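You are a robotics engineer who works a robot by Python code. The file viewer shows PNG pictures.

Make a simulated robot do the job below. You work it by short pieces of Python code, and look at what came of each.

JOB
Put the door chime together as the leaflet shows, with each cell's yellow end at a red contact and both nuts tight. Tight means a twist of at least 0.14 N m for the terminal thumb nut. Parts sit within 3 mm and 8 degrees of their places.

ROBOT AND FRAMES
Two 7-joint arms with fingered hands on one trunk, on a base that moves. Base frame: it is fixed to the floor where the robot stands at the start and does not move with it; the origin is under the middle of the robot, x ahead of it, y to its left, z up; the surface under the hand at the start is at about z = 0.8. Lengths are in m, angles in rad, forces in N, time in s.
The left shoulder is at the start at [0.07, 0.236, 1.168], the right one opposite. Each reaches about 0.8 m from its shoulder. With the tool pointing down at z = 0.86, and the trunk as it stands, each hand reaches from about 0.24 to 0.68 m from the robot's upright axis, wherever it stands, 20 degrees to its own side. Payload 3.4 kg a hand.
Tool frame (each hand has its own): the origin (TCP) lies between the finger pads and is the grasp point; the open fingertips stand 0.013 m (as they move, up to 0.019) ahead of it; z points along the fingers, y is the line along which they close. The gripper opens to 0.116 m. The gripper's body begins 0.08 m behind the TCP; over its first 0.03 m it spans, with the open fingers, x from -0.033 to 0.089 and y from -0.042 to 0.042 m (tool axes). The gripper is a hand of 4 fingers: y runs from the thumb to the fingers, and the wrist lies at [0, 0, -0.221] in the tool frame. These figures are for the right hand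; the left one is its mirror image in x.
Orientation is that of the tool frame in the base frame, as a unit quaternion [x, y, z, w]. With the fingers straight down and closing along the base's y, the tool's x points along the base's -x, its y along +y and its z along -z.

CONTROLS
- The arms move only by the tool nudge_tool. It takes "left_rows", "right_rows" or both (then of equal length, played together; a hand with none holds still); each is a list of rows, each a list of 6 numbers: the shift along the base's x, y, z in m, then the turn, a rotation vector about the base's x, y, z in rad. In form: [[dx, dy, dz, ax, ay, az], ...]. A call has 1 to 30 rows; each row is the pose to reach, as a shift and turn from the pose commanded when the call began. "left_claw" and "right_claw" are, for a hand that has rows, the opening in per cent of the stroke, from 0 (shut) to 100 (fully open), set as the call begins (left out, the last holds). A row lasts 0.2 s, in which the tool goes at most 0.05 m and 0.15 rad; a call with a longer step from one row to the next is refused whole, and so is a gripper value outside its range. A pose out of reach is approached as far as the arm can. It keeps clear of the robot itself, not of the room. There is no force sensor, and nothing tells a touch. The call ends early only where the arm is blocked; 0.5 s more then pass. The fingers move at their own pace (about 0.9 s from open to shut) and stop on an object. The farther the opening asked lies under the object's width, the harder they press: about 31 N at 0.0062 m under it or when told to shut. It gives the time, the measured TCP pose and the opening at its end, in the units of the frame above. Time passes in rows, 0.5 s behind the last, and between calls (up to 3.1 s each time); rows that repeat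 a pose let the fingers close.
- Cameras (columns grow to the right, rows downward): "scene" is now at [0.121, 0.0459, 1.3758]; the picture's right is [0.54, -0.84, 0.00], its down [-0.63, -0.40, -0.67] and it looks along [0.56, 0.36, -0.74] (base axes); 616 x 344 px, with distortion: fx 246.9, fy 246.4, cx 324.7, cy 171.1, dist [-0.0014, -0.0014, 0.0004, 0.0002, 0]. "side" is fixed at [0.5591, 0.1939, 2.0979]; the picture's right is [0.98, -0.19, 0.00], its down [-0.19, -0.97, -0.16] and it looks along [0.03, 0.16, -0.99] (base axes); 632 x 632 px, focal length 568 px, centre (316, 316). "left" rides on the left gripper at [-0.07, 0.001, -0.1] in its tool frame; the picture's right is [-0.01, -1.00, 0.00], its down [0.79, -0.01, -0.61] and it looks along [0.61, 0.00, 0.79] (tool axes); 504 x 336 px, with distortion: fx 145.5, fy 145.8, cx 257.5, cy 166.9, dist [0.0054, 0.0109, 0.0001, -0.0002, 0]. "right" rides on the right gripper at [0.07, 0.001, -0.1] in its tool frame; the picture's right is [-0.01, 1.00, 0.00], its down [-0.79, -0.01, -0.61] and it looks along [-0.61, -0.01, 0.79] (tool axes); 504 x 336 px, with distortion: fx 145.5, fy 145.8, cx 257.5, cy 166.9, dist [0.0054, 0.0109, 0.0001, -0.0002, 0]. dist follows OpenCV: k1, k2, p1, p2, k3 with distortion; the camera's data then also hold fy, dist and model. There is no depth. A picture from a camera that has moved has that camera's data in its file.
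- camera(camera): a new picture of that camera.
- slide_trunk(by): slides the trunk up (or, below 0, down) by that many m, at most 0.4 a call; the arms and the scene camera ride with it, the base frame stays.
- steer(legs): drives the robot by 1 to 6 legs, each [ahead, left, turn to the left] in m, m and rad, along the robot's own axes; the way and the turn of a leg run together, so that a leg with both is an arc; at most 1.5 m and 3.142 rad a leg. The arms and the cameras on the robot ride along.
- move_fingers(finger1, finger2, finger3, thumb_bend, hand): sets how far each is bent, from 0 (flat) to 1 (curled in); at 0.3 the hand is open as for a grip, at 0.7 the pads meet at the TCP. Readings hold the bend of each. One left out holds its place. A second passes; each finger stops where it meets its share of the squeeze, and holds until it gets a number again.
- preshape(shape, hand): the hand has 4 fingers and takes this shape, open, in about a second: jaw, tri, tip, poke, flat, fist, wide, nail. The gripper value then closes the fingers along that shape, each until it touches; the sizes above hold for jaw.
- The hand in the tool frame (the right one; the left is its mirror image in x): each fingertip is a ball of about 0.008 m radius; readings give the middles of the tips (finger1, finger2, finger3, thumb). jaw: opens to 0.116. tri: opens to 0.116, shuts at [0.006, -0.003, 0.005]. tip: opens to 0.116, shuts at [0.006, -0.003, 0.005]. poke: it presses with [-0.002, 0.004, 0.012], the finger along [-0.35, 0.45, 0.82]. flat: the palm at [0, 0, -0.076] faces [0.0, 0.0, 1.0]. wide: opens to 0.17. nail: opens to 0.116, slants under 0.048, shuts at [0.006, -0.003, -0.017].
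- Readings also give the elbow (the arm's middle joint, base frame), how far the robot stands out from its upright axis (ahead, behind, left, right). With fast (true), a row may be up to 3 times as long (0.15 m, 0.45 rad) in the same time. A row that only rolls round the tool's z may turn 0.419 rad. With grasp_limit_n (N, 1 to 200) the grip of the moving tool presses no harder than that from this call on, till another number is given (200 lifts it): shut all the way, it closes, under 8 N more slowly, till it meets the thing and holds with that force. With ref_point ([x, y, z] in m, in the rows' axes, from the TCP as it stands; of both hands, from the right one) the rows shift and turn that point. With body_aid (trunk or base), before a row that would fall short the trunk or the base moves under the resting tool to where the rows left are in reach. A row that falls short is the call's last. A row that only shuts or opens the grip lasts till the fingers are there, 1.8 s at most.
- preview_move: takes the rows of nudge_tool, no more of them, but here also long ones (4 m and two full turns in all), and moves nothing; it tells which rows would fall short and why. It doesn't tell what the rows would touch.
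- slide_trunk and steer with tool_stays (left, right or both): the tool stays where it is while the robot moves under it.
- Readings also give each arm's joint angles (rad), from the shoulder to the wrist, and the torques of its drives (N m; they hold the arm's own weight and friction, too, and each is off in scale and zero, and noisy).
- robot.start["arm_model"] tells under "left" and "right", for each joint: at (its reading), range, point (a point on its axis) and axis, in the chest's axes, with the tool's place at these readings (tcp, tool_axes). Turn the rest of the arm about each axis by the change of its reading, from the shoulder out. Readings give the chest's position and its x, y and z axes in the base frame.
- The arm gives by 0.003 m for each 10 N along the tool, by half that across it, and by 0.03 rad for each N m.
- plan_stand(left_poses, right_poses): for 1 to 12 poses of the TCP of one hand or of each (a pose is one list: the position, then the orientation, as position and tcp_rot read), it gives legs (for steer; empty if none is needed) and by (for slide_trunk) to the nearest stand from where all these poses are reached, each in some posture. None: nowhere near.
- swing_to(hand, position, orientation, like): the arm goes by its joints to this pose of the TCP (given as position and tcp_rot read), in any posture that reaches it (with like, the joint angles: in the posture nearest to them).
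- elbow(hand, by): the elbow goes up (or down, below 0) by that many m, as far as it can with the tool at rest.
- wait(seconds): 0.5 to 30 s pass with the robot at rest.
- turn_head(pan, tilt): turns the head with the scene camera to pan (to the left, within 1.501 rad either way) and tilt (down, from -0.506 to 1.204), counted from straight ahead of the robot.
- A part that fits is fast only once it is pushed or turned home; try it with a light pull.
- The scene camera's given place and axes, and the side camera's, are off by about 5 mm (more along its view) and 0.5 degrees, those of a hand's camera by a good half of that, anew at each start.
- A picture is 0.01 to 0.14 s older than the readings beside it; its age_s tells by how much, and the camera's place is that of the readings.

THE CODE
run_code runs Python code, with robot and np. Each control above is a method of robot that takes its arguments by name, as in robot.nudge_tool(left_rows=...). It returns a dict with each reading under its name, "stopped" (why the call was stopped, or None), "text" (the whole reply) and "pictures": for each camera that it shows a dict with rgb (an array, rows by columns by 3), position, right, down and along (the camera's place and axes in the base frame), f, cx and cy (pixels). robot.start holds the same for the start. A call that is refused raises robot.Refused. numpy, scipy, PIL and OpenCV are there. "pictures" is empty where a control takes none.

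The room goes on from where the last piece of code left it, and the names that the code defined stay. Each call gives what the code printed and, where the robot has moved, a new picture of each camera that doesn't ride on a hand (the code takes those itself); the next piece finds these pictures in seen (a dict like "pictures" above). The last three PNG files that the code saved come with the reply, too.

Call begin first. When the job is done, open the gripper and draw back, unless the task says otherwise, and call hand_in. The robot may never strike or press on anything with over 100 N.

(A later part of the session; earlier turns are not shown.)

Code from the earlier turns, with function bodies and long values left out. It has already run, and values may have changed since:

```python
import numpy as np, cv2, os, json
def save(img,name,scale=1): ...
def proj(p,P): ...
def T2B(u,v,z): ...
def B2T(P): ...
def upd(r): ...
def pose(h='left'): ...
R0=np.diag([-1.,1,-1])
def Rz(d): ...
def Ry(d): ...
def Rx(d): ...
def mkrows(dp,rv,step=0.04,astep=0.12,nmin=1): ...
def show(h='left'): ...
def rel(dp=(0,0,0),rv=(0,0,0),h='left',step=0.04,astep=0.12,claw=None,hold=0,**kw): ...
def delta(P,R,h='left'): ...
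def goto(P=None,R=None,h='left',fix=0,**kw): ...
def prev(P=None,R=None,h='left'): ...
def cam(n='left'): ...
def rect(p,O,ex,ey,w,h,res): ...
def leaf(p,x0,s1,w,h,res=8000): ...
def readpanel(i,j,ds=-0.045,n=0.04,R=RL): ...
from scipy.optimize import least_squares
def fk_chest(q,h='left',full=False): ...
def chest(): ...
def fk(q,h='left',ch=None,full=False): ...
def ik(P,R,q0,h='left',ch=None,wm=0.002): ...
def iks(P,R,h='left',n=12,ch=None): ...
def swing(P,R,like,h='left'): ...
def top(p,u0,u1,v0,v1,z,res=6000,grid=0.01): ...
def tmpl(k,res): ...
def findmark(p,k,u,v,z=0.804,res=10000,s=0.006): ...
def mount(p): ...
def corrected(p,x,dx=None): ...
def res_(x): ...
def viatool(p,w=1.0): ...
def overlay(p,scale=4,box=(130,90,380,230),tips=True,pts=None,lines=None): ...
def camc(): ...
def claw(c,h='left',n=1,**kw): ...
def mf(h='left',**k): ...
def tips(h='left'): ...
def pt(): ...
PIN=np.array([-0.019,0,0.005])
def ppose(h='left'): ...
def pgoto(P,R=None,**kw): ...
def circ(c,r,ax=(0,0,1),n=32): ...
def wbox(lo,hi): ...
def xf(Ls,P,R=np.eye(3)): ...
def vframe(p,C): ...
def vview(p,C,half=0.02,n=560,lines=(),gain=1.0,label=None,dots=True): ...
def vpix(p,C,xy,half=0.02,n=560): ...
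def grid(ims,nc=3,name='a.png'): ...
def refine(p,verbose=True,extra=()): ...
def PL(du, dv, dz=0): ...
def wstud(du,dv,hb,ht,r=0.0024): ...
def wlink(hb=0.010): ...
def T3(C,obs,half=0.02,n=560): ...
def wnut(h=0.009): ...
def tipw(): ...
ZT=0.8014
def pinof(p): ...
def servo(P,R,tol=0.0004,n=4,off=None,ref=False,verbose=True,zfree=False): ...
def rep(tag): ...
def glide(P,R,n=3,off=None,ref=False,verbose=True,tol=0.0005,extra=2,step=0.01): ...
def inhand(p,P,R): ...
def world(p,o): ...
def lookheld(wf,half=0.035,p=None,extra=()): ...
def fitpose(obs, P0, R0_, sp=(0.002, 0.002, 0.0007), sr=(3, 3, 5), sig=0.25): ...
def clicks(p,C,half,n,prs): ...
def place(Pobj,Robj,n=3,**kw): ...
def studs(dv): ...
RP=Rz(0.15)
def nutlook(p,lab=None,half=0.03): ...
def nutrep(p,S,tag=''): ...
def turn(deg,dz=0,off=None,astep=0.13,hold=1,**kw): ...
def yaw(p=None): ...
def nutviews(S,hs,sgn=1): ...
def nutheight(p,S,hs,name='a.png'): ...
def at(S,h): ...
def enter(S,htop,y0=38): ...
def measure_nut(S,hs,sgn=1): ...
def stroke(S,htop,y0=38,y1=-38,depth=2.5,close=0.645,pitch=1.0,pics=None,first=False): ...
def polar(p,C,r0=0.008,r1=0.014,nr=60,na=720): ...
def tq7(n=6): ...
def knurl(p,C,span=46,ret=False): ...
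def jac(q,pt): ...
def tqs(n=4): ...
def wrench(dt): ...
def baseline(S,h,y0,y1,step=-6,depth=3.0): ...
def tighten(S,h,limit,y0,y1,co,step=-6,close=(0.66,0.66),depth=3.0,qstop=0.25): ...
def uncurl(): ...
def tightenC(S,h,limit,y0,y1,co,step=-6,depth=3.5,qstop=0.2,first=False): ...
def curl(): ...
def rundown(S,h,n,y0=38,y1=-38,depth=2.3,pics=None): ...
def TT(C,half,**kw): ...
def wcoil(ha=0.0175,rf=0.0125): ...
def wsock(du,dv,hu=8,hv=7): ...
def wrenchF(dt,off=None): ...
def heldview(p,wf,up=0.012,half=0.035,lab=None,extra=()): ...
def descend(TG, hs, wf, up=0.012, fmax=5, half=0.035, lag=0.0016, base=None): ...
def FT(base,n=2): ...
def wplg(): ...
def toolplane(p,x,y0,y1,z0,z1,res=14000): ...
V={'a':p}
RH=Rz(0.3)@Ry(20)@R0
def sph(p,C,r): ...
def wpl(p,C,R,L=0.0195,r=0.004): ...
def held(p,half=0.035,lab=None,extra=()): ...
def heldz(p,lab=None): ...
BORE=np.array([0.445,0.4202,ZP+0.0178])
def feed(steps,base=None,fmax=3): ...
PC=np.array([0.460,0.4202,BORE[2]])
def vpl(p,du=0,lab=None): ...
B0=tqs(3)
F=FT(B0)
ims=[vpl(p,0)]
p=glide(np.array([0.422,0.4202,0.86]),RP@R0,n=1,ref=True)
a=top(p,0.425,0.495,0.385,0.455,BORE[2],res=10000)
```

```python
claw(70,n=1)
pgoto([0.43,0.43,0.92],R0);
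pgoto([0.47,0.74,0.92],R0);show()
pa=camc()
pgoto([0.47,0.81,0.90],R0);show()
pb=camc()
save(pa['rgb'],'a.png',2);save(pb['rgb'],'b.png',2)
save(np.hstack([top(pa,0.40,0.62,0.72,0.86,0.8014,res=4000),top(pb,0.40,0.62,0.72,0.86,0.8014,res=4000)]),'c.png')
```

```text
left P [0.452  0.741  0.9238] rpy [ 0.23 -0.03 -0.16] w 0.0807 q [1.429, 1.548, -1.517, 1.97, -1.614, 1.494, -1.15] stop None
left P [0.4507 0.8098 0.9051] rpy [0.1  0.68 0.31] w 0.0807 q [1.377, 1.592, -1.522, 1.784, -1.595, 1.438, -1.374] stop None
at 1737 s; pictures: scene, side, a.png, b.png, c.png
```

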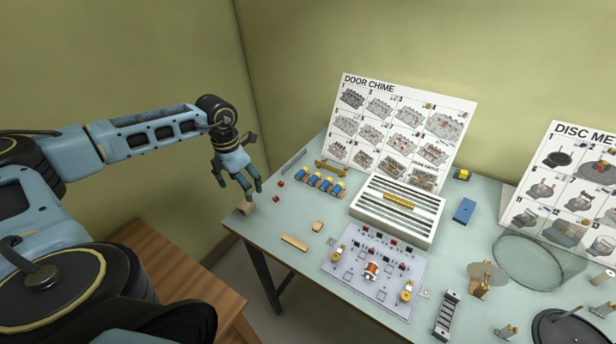

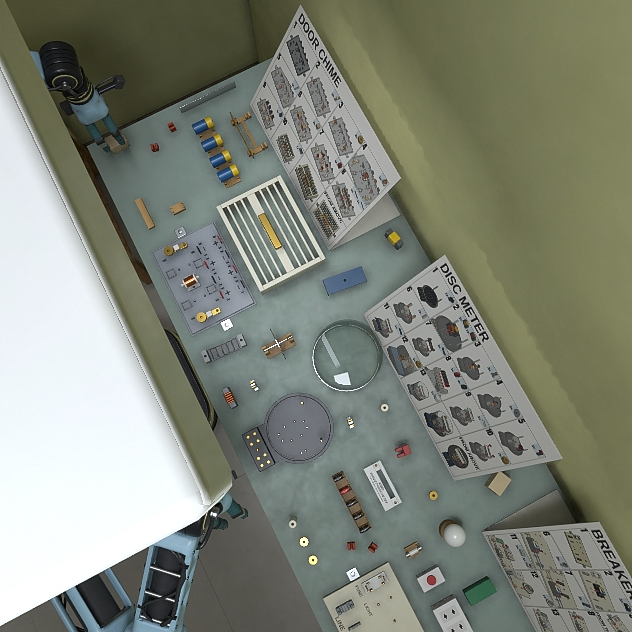

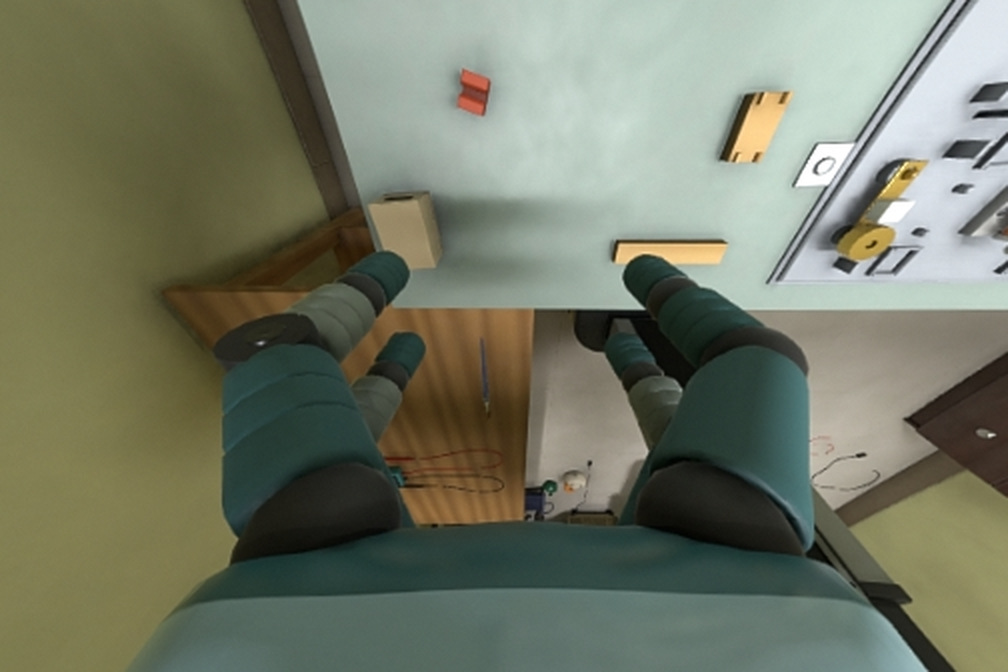

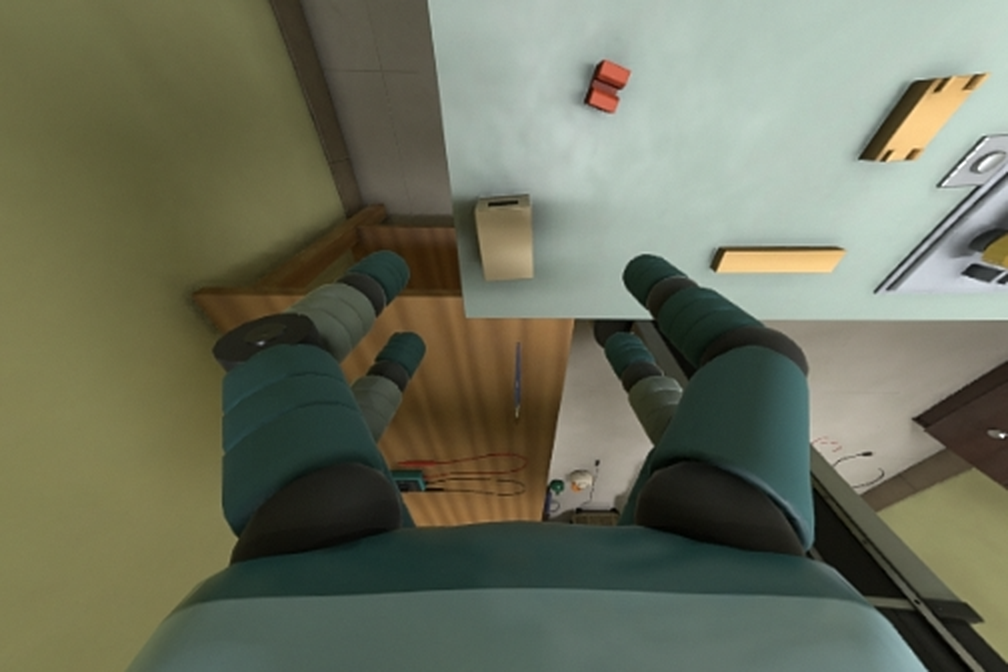

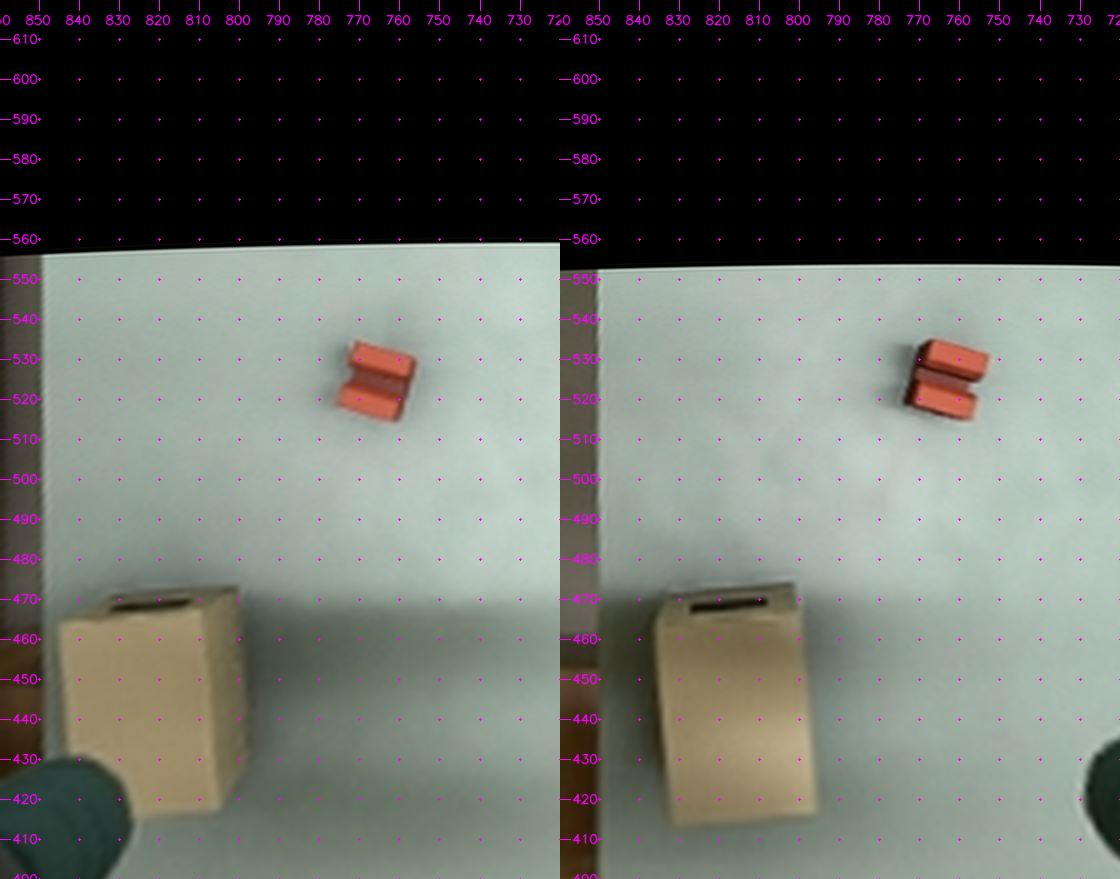

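```python
BX=np.array([0.449,0.8145,0.815])
prev(np.array([0.37,0.76,0.90])-Rz(60)@R0@PIN,Rz(60)@R0)
pgoto([0.37,0.76,0.90],Rz(60)@Ry(-20)@R0);show()
pc=camc()
ps=cam('scene')
grid([vview(pa,BX,0.04,gain=1.3),vview(pb,BX,0.04,gain=1.3),vview(pc,BX,0.04,gain=1.3),vview(ps,BX,0.04,gain=1.3)],2)
```

```text
every row is in reach
left fingertips at the last pose, as now bent (base frame): [[0.091, 0.845, 0.901], [0.081, 0.808, 0.901], [0.176, 0.785, 0.901], [0.184, 0.822, 0.902]]
left P [0.3614 0.7437 0.8985] rpy [  0.25 -20.4   59.66] w 0.0807 q [1.332, 1.881, -1.642, 2.517, -2.133, 1.4, 0.201] stop None
at 1739 s; pictures: scene, side, a.png
```

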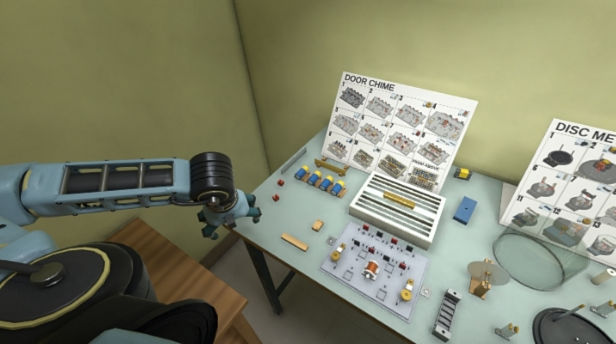

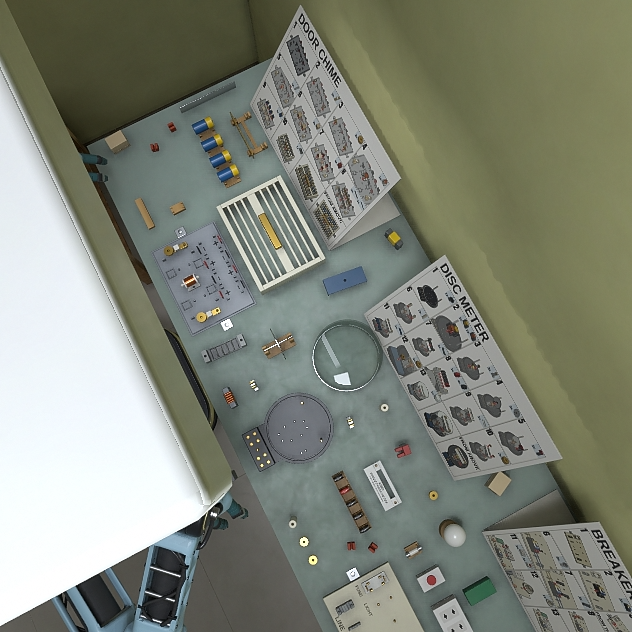

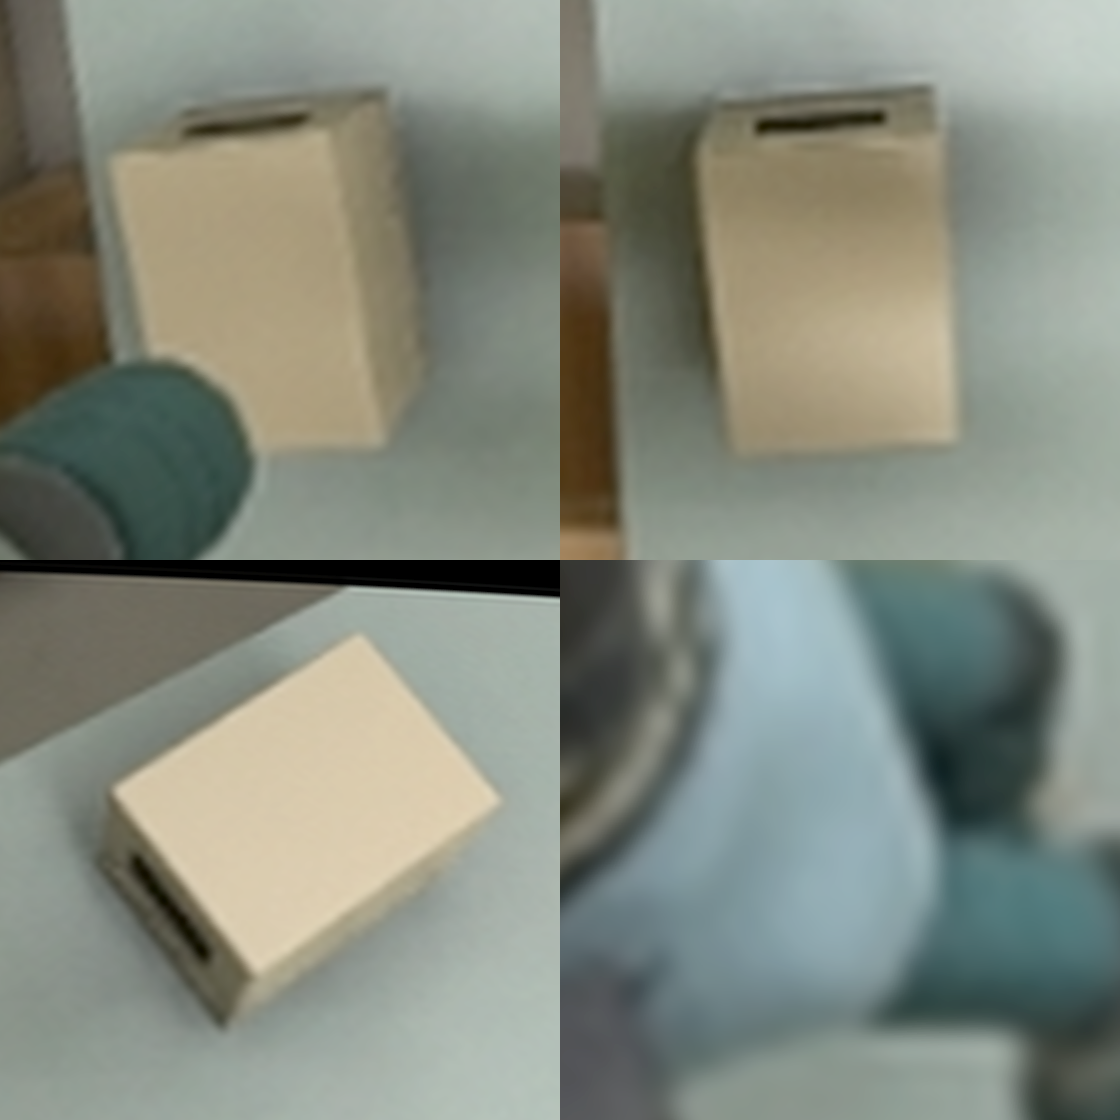

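```python
def fitbox(obs,C0,yaw0,dims0,z0=ZT,fixd=False):
    # obs: (p, (sx,sy,top), pixel)
    def f(x):
        R=Rz(x[2]*1000);d=np.array(dims0) if fixd else x[3:]
        return np.concatenate([proj(p,np.array([x[0],x[1],z0])+R@np.array([s[0]*d[0]/2,s[1]*d[1]/2,s[2]*d[2]]))[0]-uv for p,s,uv in obs])
    s=least_squares(f,np.r_[C0[:2],yaw0/1000,dims0],x_scale=0.001);x=s.x
    print('centre',(x[:2]*1000).round(2),'yaw',round(x[2]*1000,2),'dims',(x[3:]*1000).round(2),'res',s.fun.round(1))
    return np.array([x[0],x[1],z0]),x[2]*1000,x[3:]
def ob(p,C,half,lst,n=560): return [(p,s,vpix(p,C,(xy[0]%n,xy[1]%n),half,n)) for s,xy in lst]
obs=ob(pa,BX,0.04,[((1,1,1),(108,157)),((1,-1,1),(329,125)),((-1,-1,1),(385,443)),((1,-1,0),(388,92)),((-1,-1,0),(425,372))])+\
 ob(pb,BX,0.04,[((1,1,1),(701,152)),((1,-1,1),(945,140)),((-1,-1,1),(958,441)),((-1,1,1),(732,456)),((1,1,0),(718,97)),((1,-1,0),(936,87))])+\
 ob(pc,BX,0.04,[((-1,1,1),(112,795)),((1,1,1),(360,631)),((1,-1,1),(503,799)),((-1,-1,1),(255,978)),((-1,-1,0),(225,1027)),((-1,1,0),(98,860))])
B1,yB1,DB=fitbox(obs,BX,6,[0.044,0.031,0.026])
```

```text
centre [450.97 814.59] yaw 4.76 dims [43.59 31.29 27.57] res [-0.  -0.5  0.   0.5 -0.3  0.  -0.6 -0.9  0.3 -0.4  0.1 -0.   0.1 -0.6  0.4  0.1  0.5 -0.1  0.6  0.7  0.1  0.  -0.3 -0.9 -0.2  0.1 -0.5  0.1 -0.1
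 -0.2 -0.2  0.3 -0.2  0.4]
at 1739 s; pictures: none, as the robot has not moved
```

```python
DB=np.array([0.044,0.0316,0.0277])
def wbx(): return wbox([-DB[0]/2,-DB[1]/2,0],[DB[0]/2,DB[1]/2,DB[2]])
RB=Rz(yB1);RH=Rz(yB1+90)@Ry(20)@R0
PP=B1+[0,0,0.0195]
prev(PP+[0,0,0.05]-RH@PIN,RH)
pgoto([0.42,0.79,0.90],Rz(90)@R0,claw=55)
pgoto(PP+[0,0,0.05],RH);show()
p=glide(PP+[0,0,0.03],RH,n=2);V['a']=p
save(vview(p,B1+[0,0,0.014],0.05,n=840,lines=xf(wbx(),B1,RB),gain=1.3),'a.png');save(p['rgb'],'b.png',2)
```

```text
every row is in reach
left fingertips at the last pose, as now bent (base frame): [[0.154, 0.891, 0.871], [0.166, 0.857, 0.884], [0.257, 0.893, 0.884], [0.243, 0.925, 0.873]]
left P [0.4533 0.799  0.8823] rpy [-0.2  19.77 95.05] w 0.0634 q [1.363, 1.592, -1.609, 1.578, -1.211, 1.312, -0.019] stop None
glide: meas-target [ 0.61 -0.08 -0.59] est [ 0.24 -0.03 -0.24] rot [ 0.29 -0.19 -0.2 ] n 3
at 1744 s; pictures: scene, side, a.png, b.png
```

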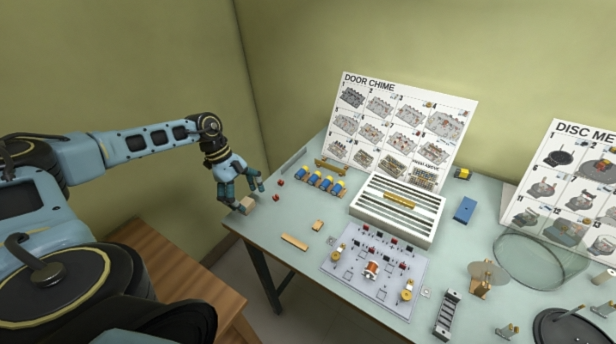

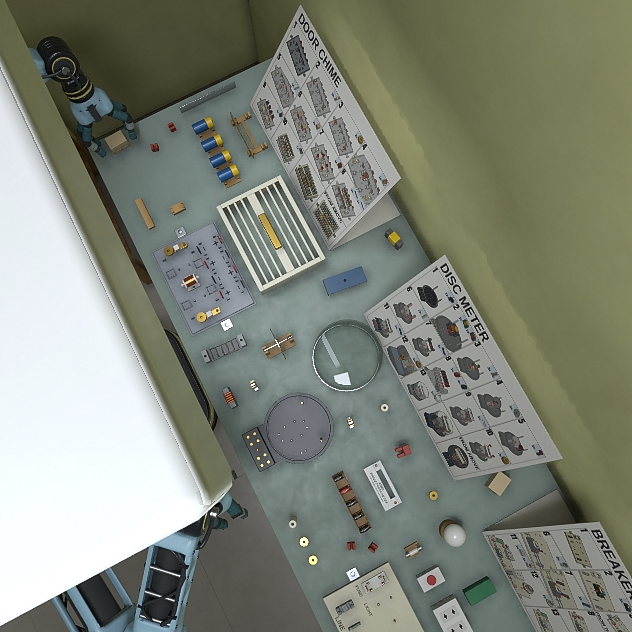

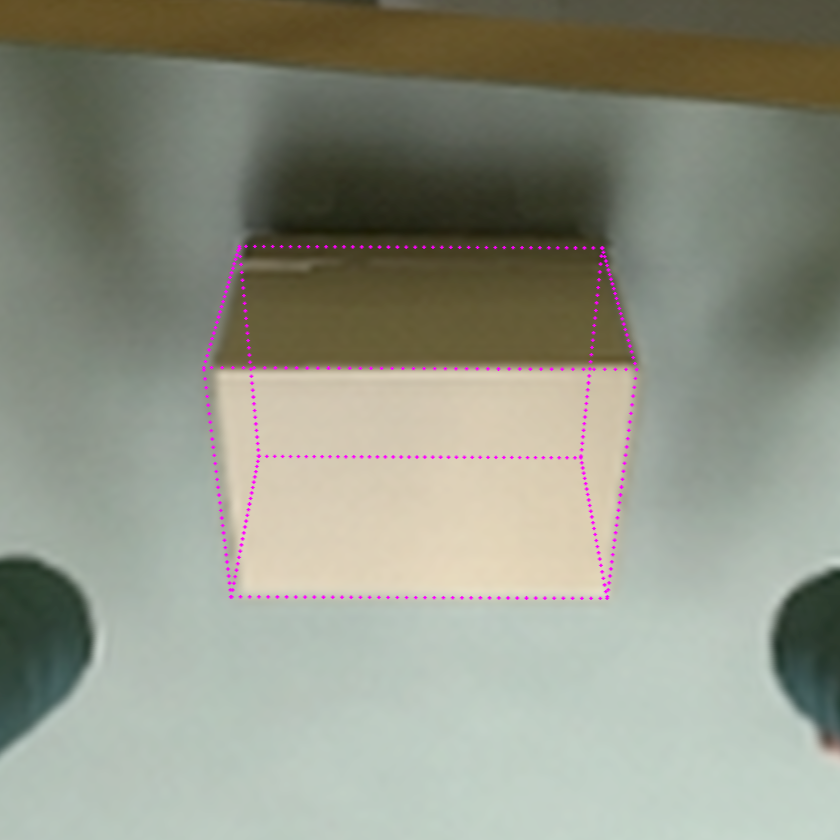

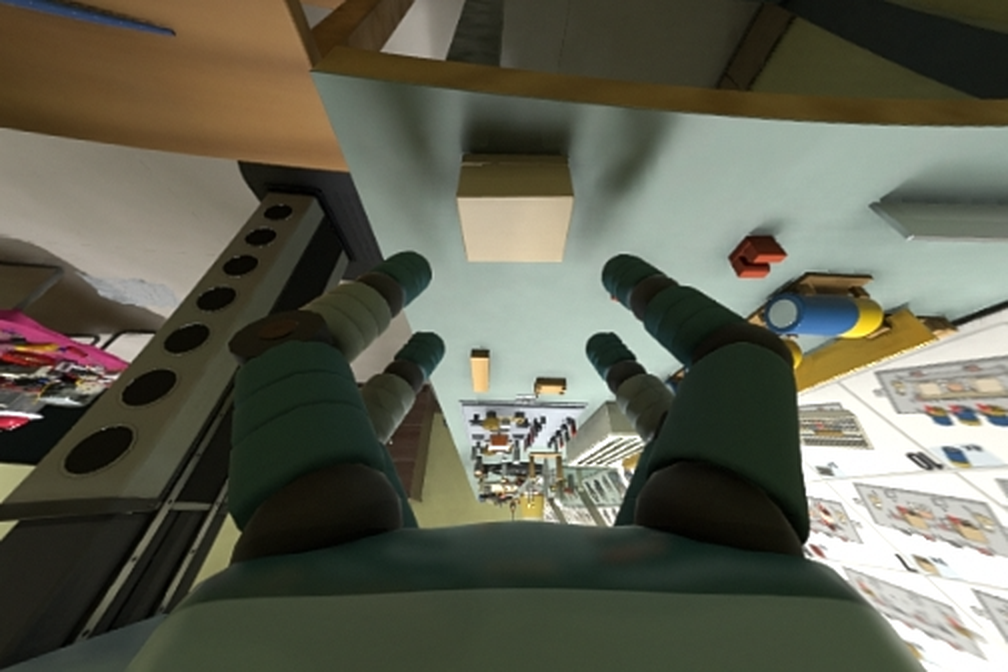

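```python
obsA=ob(V['a'],B1+[0,0,0.014],0.05,[((-1,1,1),(215,368)),((1,1,1),(636,367)),((1,-1,1),(606,598)),((-1,-1,1),(242,597)),((-1.025,1.03,0),(243,235)),((1.025,1.03,0),(606,236))],n=840)
obs2=[(p_,(s if s[2] else (s[0]*1.025,s[1]*1.03,0)),uv) for p_,s,uv in obs]
B1,yB1,DBt=fitbox(obs2+obsA,B1,yB1,[0.043,0.031,0.028])
RB=Rz(yB1);RH=Rz(yB1+90)@Ry(20)@R0
def wbx(): return wbox([-0.022,-0.016,0],[0.022,0.016,0.005])[:1]+wbox([-DBt[0]/2,-DBt[1]/2,0.005],[DBt[0]/2,DBt[1]/2,DBt[2]])[1:]
PP=B1+[0,0,0.0190]
p=glide(PP,RH,n=4);V['b']=p
a=vview(p,B1+[0,0,0.014],0.04,n=700,lines=xf(wbx(),B1,RB),gain=1.3)
claw(0,n=2,grasp_limit_n=10);pt()
p=camc();V['c']=p
b=vview(p,B1+[0,0,0.014],0.04,n=700,lines=xf(wbx(),B1,RB),gain=1.3)
grid([a,b],2)
```

```text
centre [451.2  814.76] yaw 4.79 dims [43.   31.51 27.61] res [-0.2 -0.4 -0.   0.5 -0.4 -0.3 -0.4 -1.3  0.5 -0.4 -0.2  0.1  0.1 -0.6  0.4 -0.3  0.2 -0.4  0.   0.3  0.4 -0.4  0.  -1.6 -0.3 -0.2 -0.5  0.1  0.4
 -0.6 -0.   0.7 -0.6 -0.2 -0.7 -0.3 -0.3  0.1 -0.2 -0.3 -0.6 -0.3 -0.4  1.1 -0.3  1.2]
glide: meas-target [ 0.31 -0.36 -0.24] est [ 0.13 -0.14 -0.1 ] rot [-0.01 -0.04  0.18] n 4
0.0328 [0.55, 0.64, 0.65, 0.56] [[-19.1, 29.6, 4.8], [19.7, 16.6, 4.9], [19.4, -15.3, 5.0], [-17.2, -28.3, 5.6]]
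at 1749 s; pictures: scene, side, a.png
```

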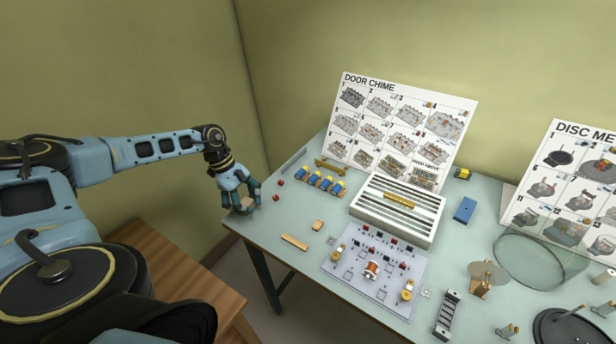

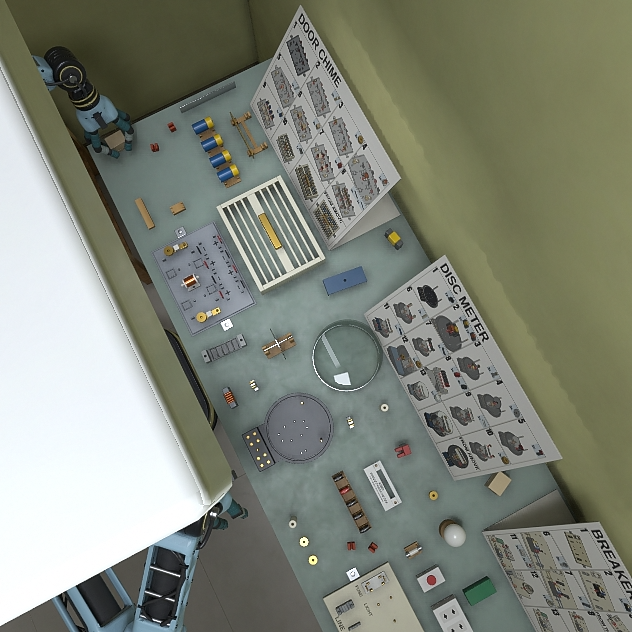

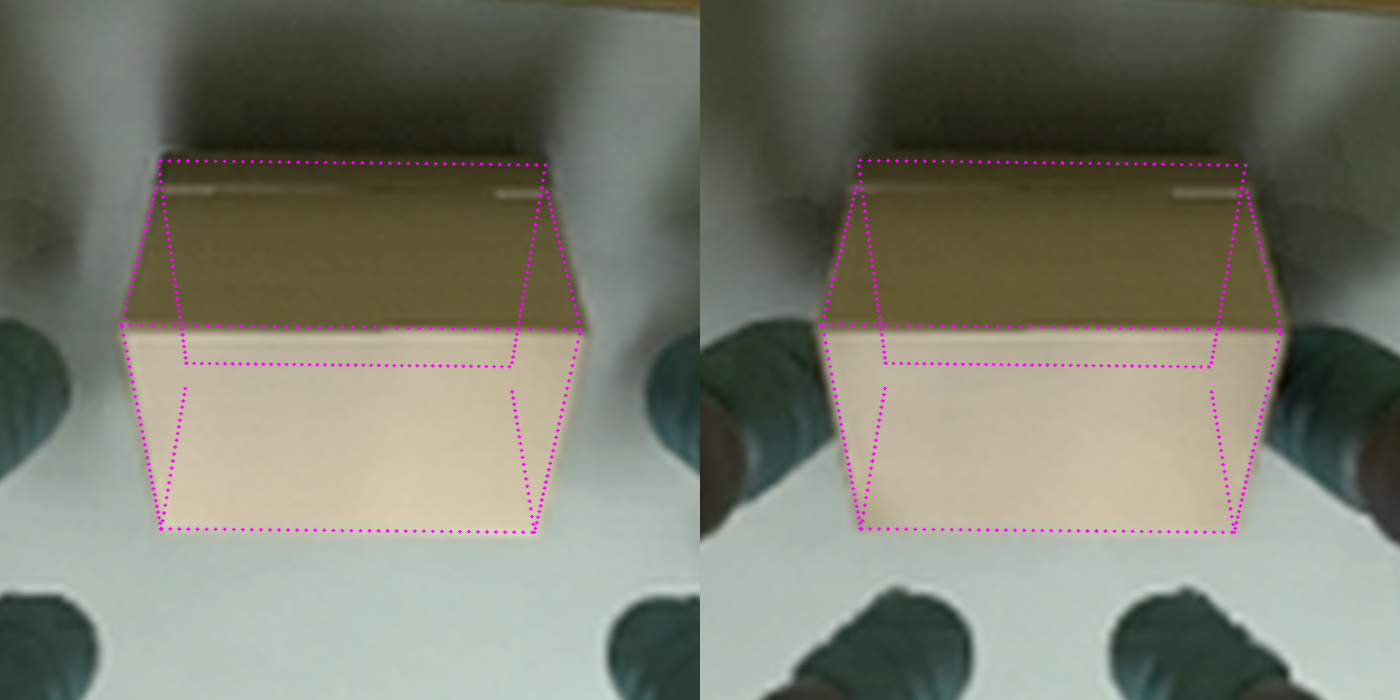

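```python
Cv=B1+[0,0,0.014]
obsB=ob(V['b'],Cv,0.04,[((-1,1,1),(118,331)),((1,1,1),(589,333)),((1,-1,1),(538,538)),((-1,-1,1),(160,535)),((-1.025,1.03,0),(163,151)),((1.025,1.03,0),(547,156))],n=700)
B1b,yb,DBt=fitbox(obs2+obsA+obsB+obsB+obsA,B1,yB1,[0.043,0.031,0.028])
DBt=np.array([0.0432,0.0312,0.029])
def boxobs(p,Cv,half,n,pts):
    M=[(-1,1,1),(1,1,1),(1,-1,1),(-1,-1,1)]
    o=[(p,np.array([m[0]*DBt[0]/2,m[1]*DBt[1]/2,DBt[2]]),vpix(p,Cv,(xy[0]%n,xy[1]%n),half,n)) for m,xy in zip(M,pts[:4])]
    o+=[(p,np.array([s*0.022,0.016,0]),vpix(p,Cv,(xy[0]%n,xy[1]%n),half,n)) for s,xy in zip((-1,1),pts[4:])]
    return o
Pb,Rb=fitpose(boxobs(V['c'],Cv,0.04,700,[(816,330),(1288,332),(1238,538),(859,533),(861,151),(1246,156)]),B1b,Rz(yb),sp=(0.002,0.002,0.0005),sr=(0.5,0.5,3))
pGrip=V['c'];OH=inhand(pGrip,Pb,Rb)
rel([0,0,0.012],step=0.004,hold=1);pA=camc();pt()
rel([0,0,0.05],step=0.015,hold=1);pB=camc();pt()
grid([heldview(q,wbx(),0.014,0.04) for q in (pGrip,pA,pB)])
```

```text
centre [451.34 814.93] yaw 4.78 dims [42.97 31.84 28.26] res [-0.8 -0.4 -0.2  0.5 -0.6 -0.3 -0.4 -1.4  0.5 -0.5 -0.5  0.1  0.1 -0.6  0.4 -0.1 -0.1 -0.3 -0.3  0.2  0.4 -0.5  0.1 -2.3 -0.1 -1.2 -0.1 -0.3  0.6
 -0.9  0.1  0.6 -0.6 -0.6 -0.6 -0.2  0.   0.2  0.   0.3 -0.5  0.2 -0.2  0.7 -0.1  0.8  0.5 -0.7 -0.8 -0.2 -0.3 -0.2  0.2 -0.3 -0.7  0.9  0.   0.8
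  0.5 -0.7 -0.8 -0.2 -0.3 -0.2  0.2 -0.3 -0.7  0.9  0.   0.8 -0.6 -0.2  0.   0.2  0.   0.3 -0.5  0.2 -0.2  0.7 -0.1  0.8]
fit d [-0.03  0.92  0.09] rot [ 0.09 -0.16  0.22] res px [ 0.2  -0.29 -0.16  0.16  0.24 -0.26 -0.1  -0.08 -0.5   0.28  0.33  0.16]
0.0257 [0.57, 0.71, 0.72, 0.56] [[-19.8, 27.5, 4.6], [19.6, 6.3, 3.9], [18.4, -4.2, 3.3], [-17.7, -27.5, 4.3]]
0.0257 [0.57, 0.71, 0.72, 0.56] [[-19.8, 27.5, 4.6], [19.6, 6.3, 3.9], [18.4, -4.2, 3.3], [-17.7, -27.5, 4.3]]
at 1752 s; pictures: scene, side, a.png
```

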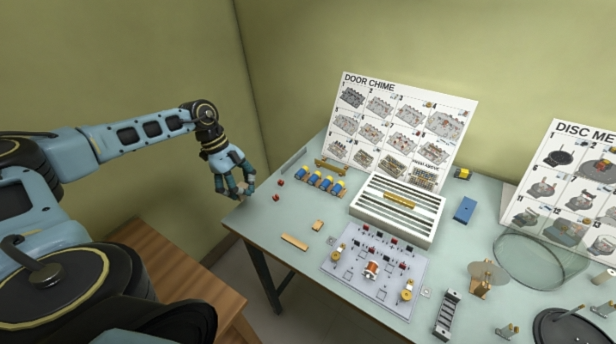

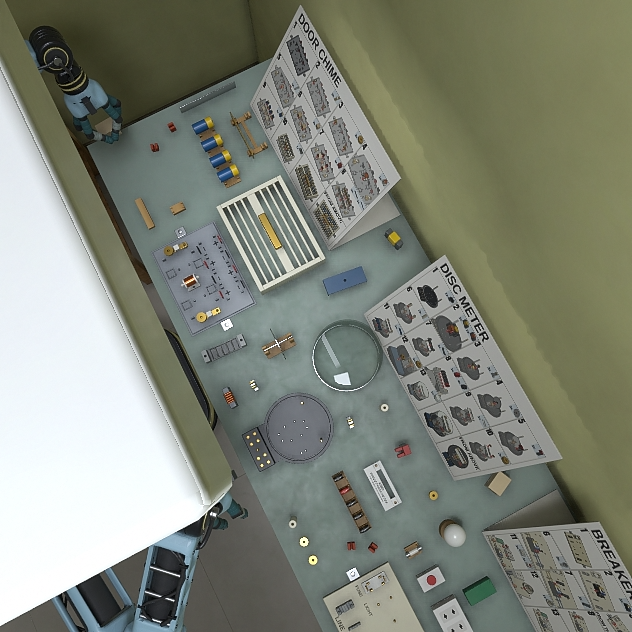

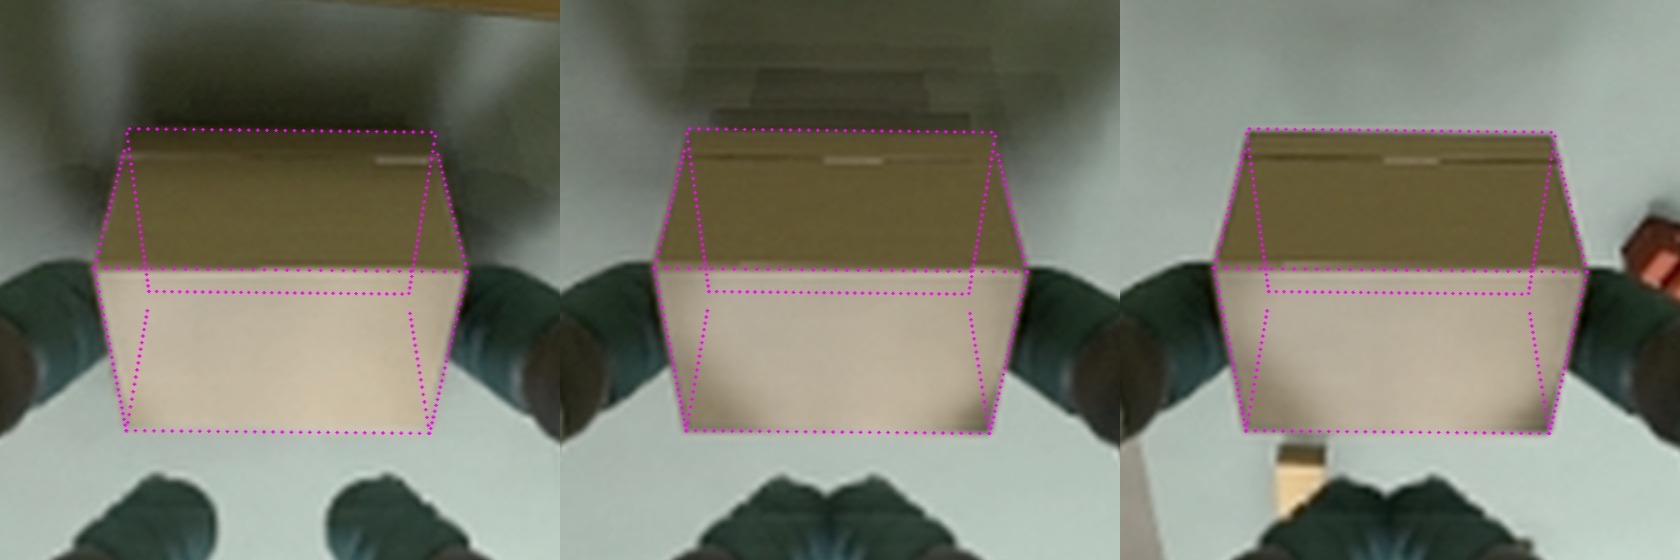

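```python
TG=PL(0,-42,0)
Rt=RP@OH[1].T
goto(TG+[0,0,0.062]-Rt@OH[0],Rt,step=0.025);show()
p=place(TG+[0,0,0.04],RP,n=2,ref=True);p=refine(camc())
pins=[circ(PL(a,b,h),0.0025) for a in(13,-13) for b in(42,-42) for h in(0,5)]
a=vview(p,TG+[0,0,0.02],0.05,n=800,lines=xf(wbx(),*world(p,OH))+pins,gain=1.3)
p=place(TG+[0,0,0.012],RP,n=3,ref=True);p=refine(camc());V['d']=p
b=vview(p,TG+[0,0,0.02],0.05,n=800,lines=xf(wbx(),*world(p,OH))+pins,gain=1.3)
grid([a,b],2);save(p['rgb'],'b.png',2)
```

```text
left P [0.4595 0.3595 0.8991] rpy [ 0.36 20.21 90.24] w 0.0257 q [1.443, 0.707, -1.641, 2.004, -1.618, 1.136, 1.279] stop None
glide: meas-target [-0.51  0.09 -0.56] est [-0.2   0.04 -0.22] rot [ 0.16 -0.09 -0.18] n 2
refine 2 [ 0.12 -0.75  0.52] [-0.04 -0.06 -0.04]
glide: meas-target [0.45 0.33 0.48] est [0.18 0.13 0.19] rot [-0.17 -0.06 -0.16] n 3
refine 2 [-0.77 -0.63 -0.43] [-0.02  0.07 -0.01]
at 1760 s; pictures: scene, side, a.png, b.png
```

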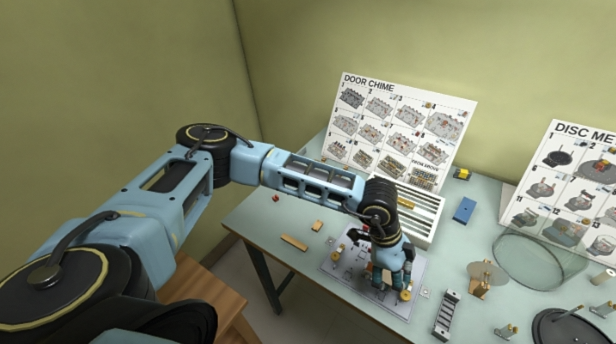

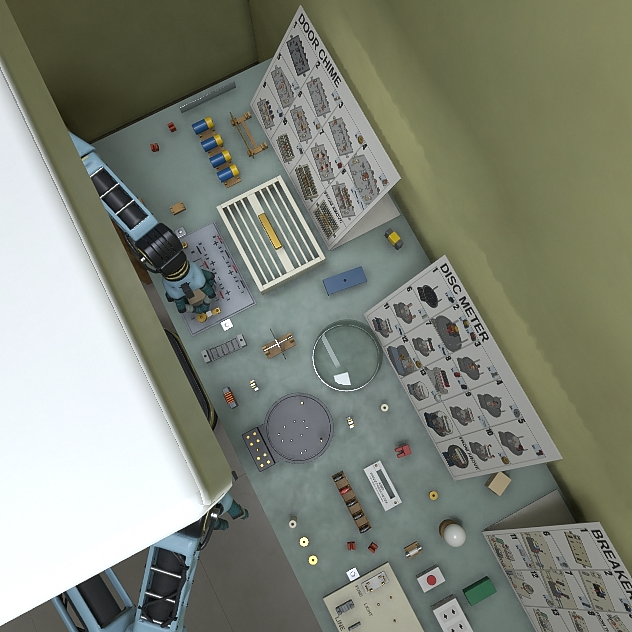

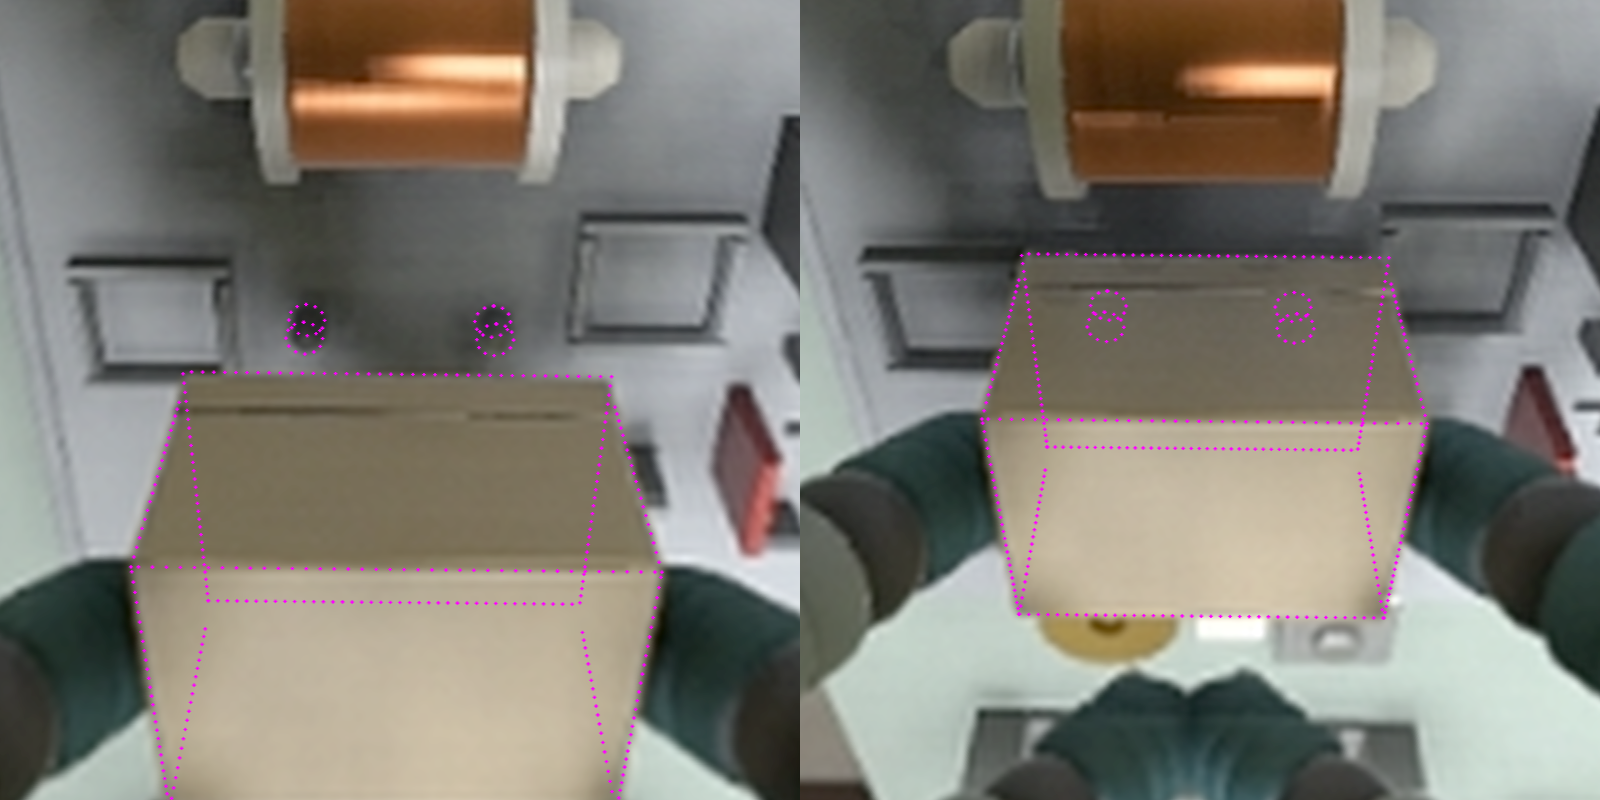

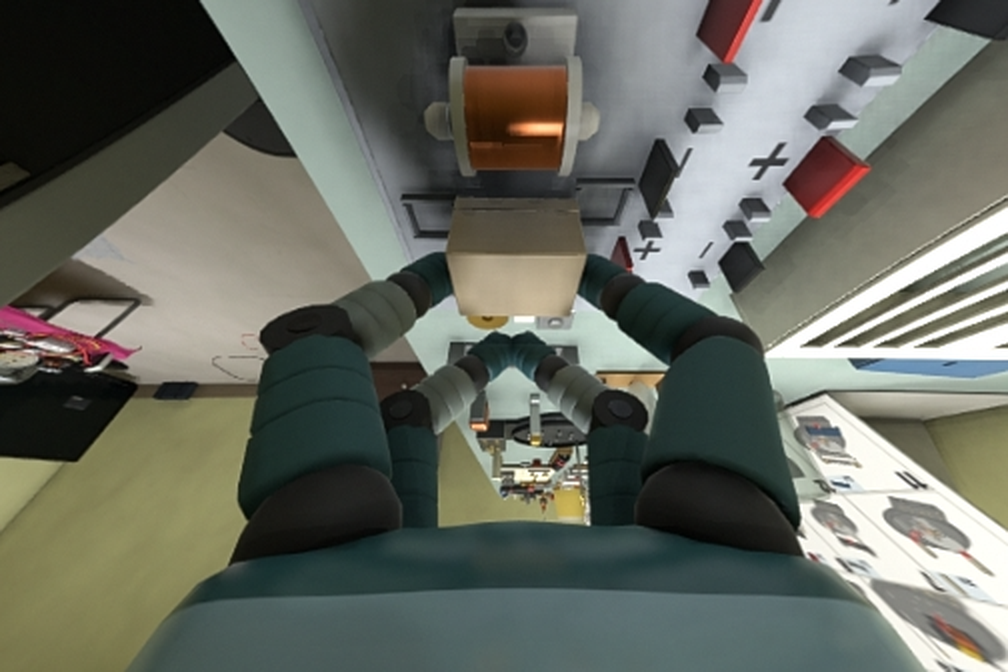

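```python
p=place(TG+[0,0,0.0075],RP,n=2,ref=True,extra=3)
ims,p=descend(TG,[7.5,6,4.5,3,1.5,0.3,-0.7],wbx(),up=0.012,fmax=5,half=0.04)
grid(ims)
```

```text
glide: meas-target [-0.54 -0.31 -0.35] est [-0.21 -0.12 -0.14] rot [0.19 0.2  0.18] n 2
h 6.0 obj-target [-0.15 -0.18  5.83] F [ 0.  -0.1 -0.1] [[-19.8, 27.5, 4.6], [-17.7, -27.5, 4.3]]
h 4.5 obj-target [ 0.23 -0.    4.16] F [-0.  -0.4 -0.3] [[-19.8, 27.5, 4.6], [-17.7, -27.5, 4.3]]
h 3.0 obj-target [-0.15 -0.21  2.59] F [-0.2 -0.4 -0.3] [[-19.8, 27.5, 4.6], [-17.7, -27.5, 4.3]]
h 1.5 obj-target [-0.17  0.19  1.39] F [-0.  -0.3 -0.5] [[-19.8, 27.5, 4.6], [-17.7, -27.5, 4.3]]
h 0.3 obj-target [-0.07 -0.13  0.49] F [-0.5 -0.1 -2.2] [[-19.8, 27.5, 4.6], [-17.7, -27.5, 4.3]]
h -0.7 obj-target [-0.15  0.15  0.49] F [-1.6 -0.8 -3.3] [[-18.9, 26.5, 4.3], [-17.7, -27.5, 4.3]]
at 1769 s; pictures: scene, side, a.png
```

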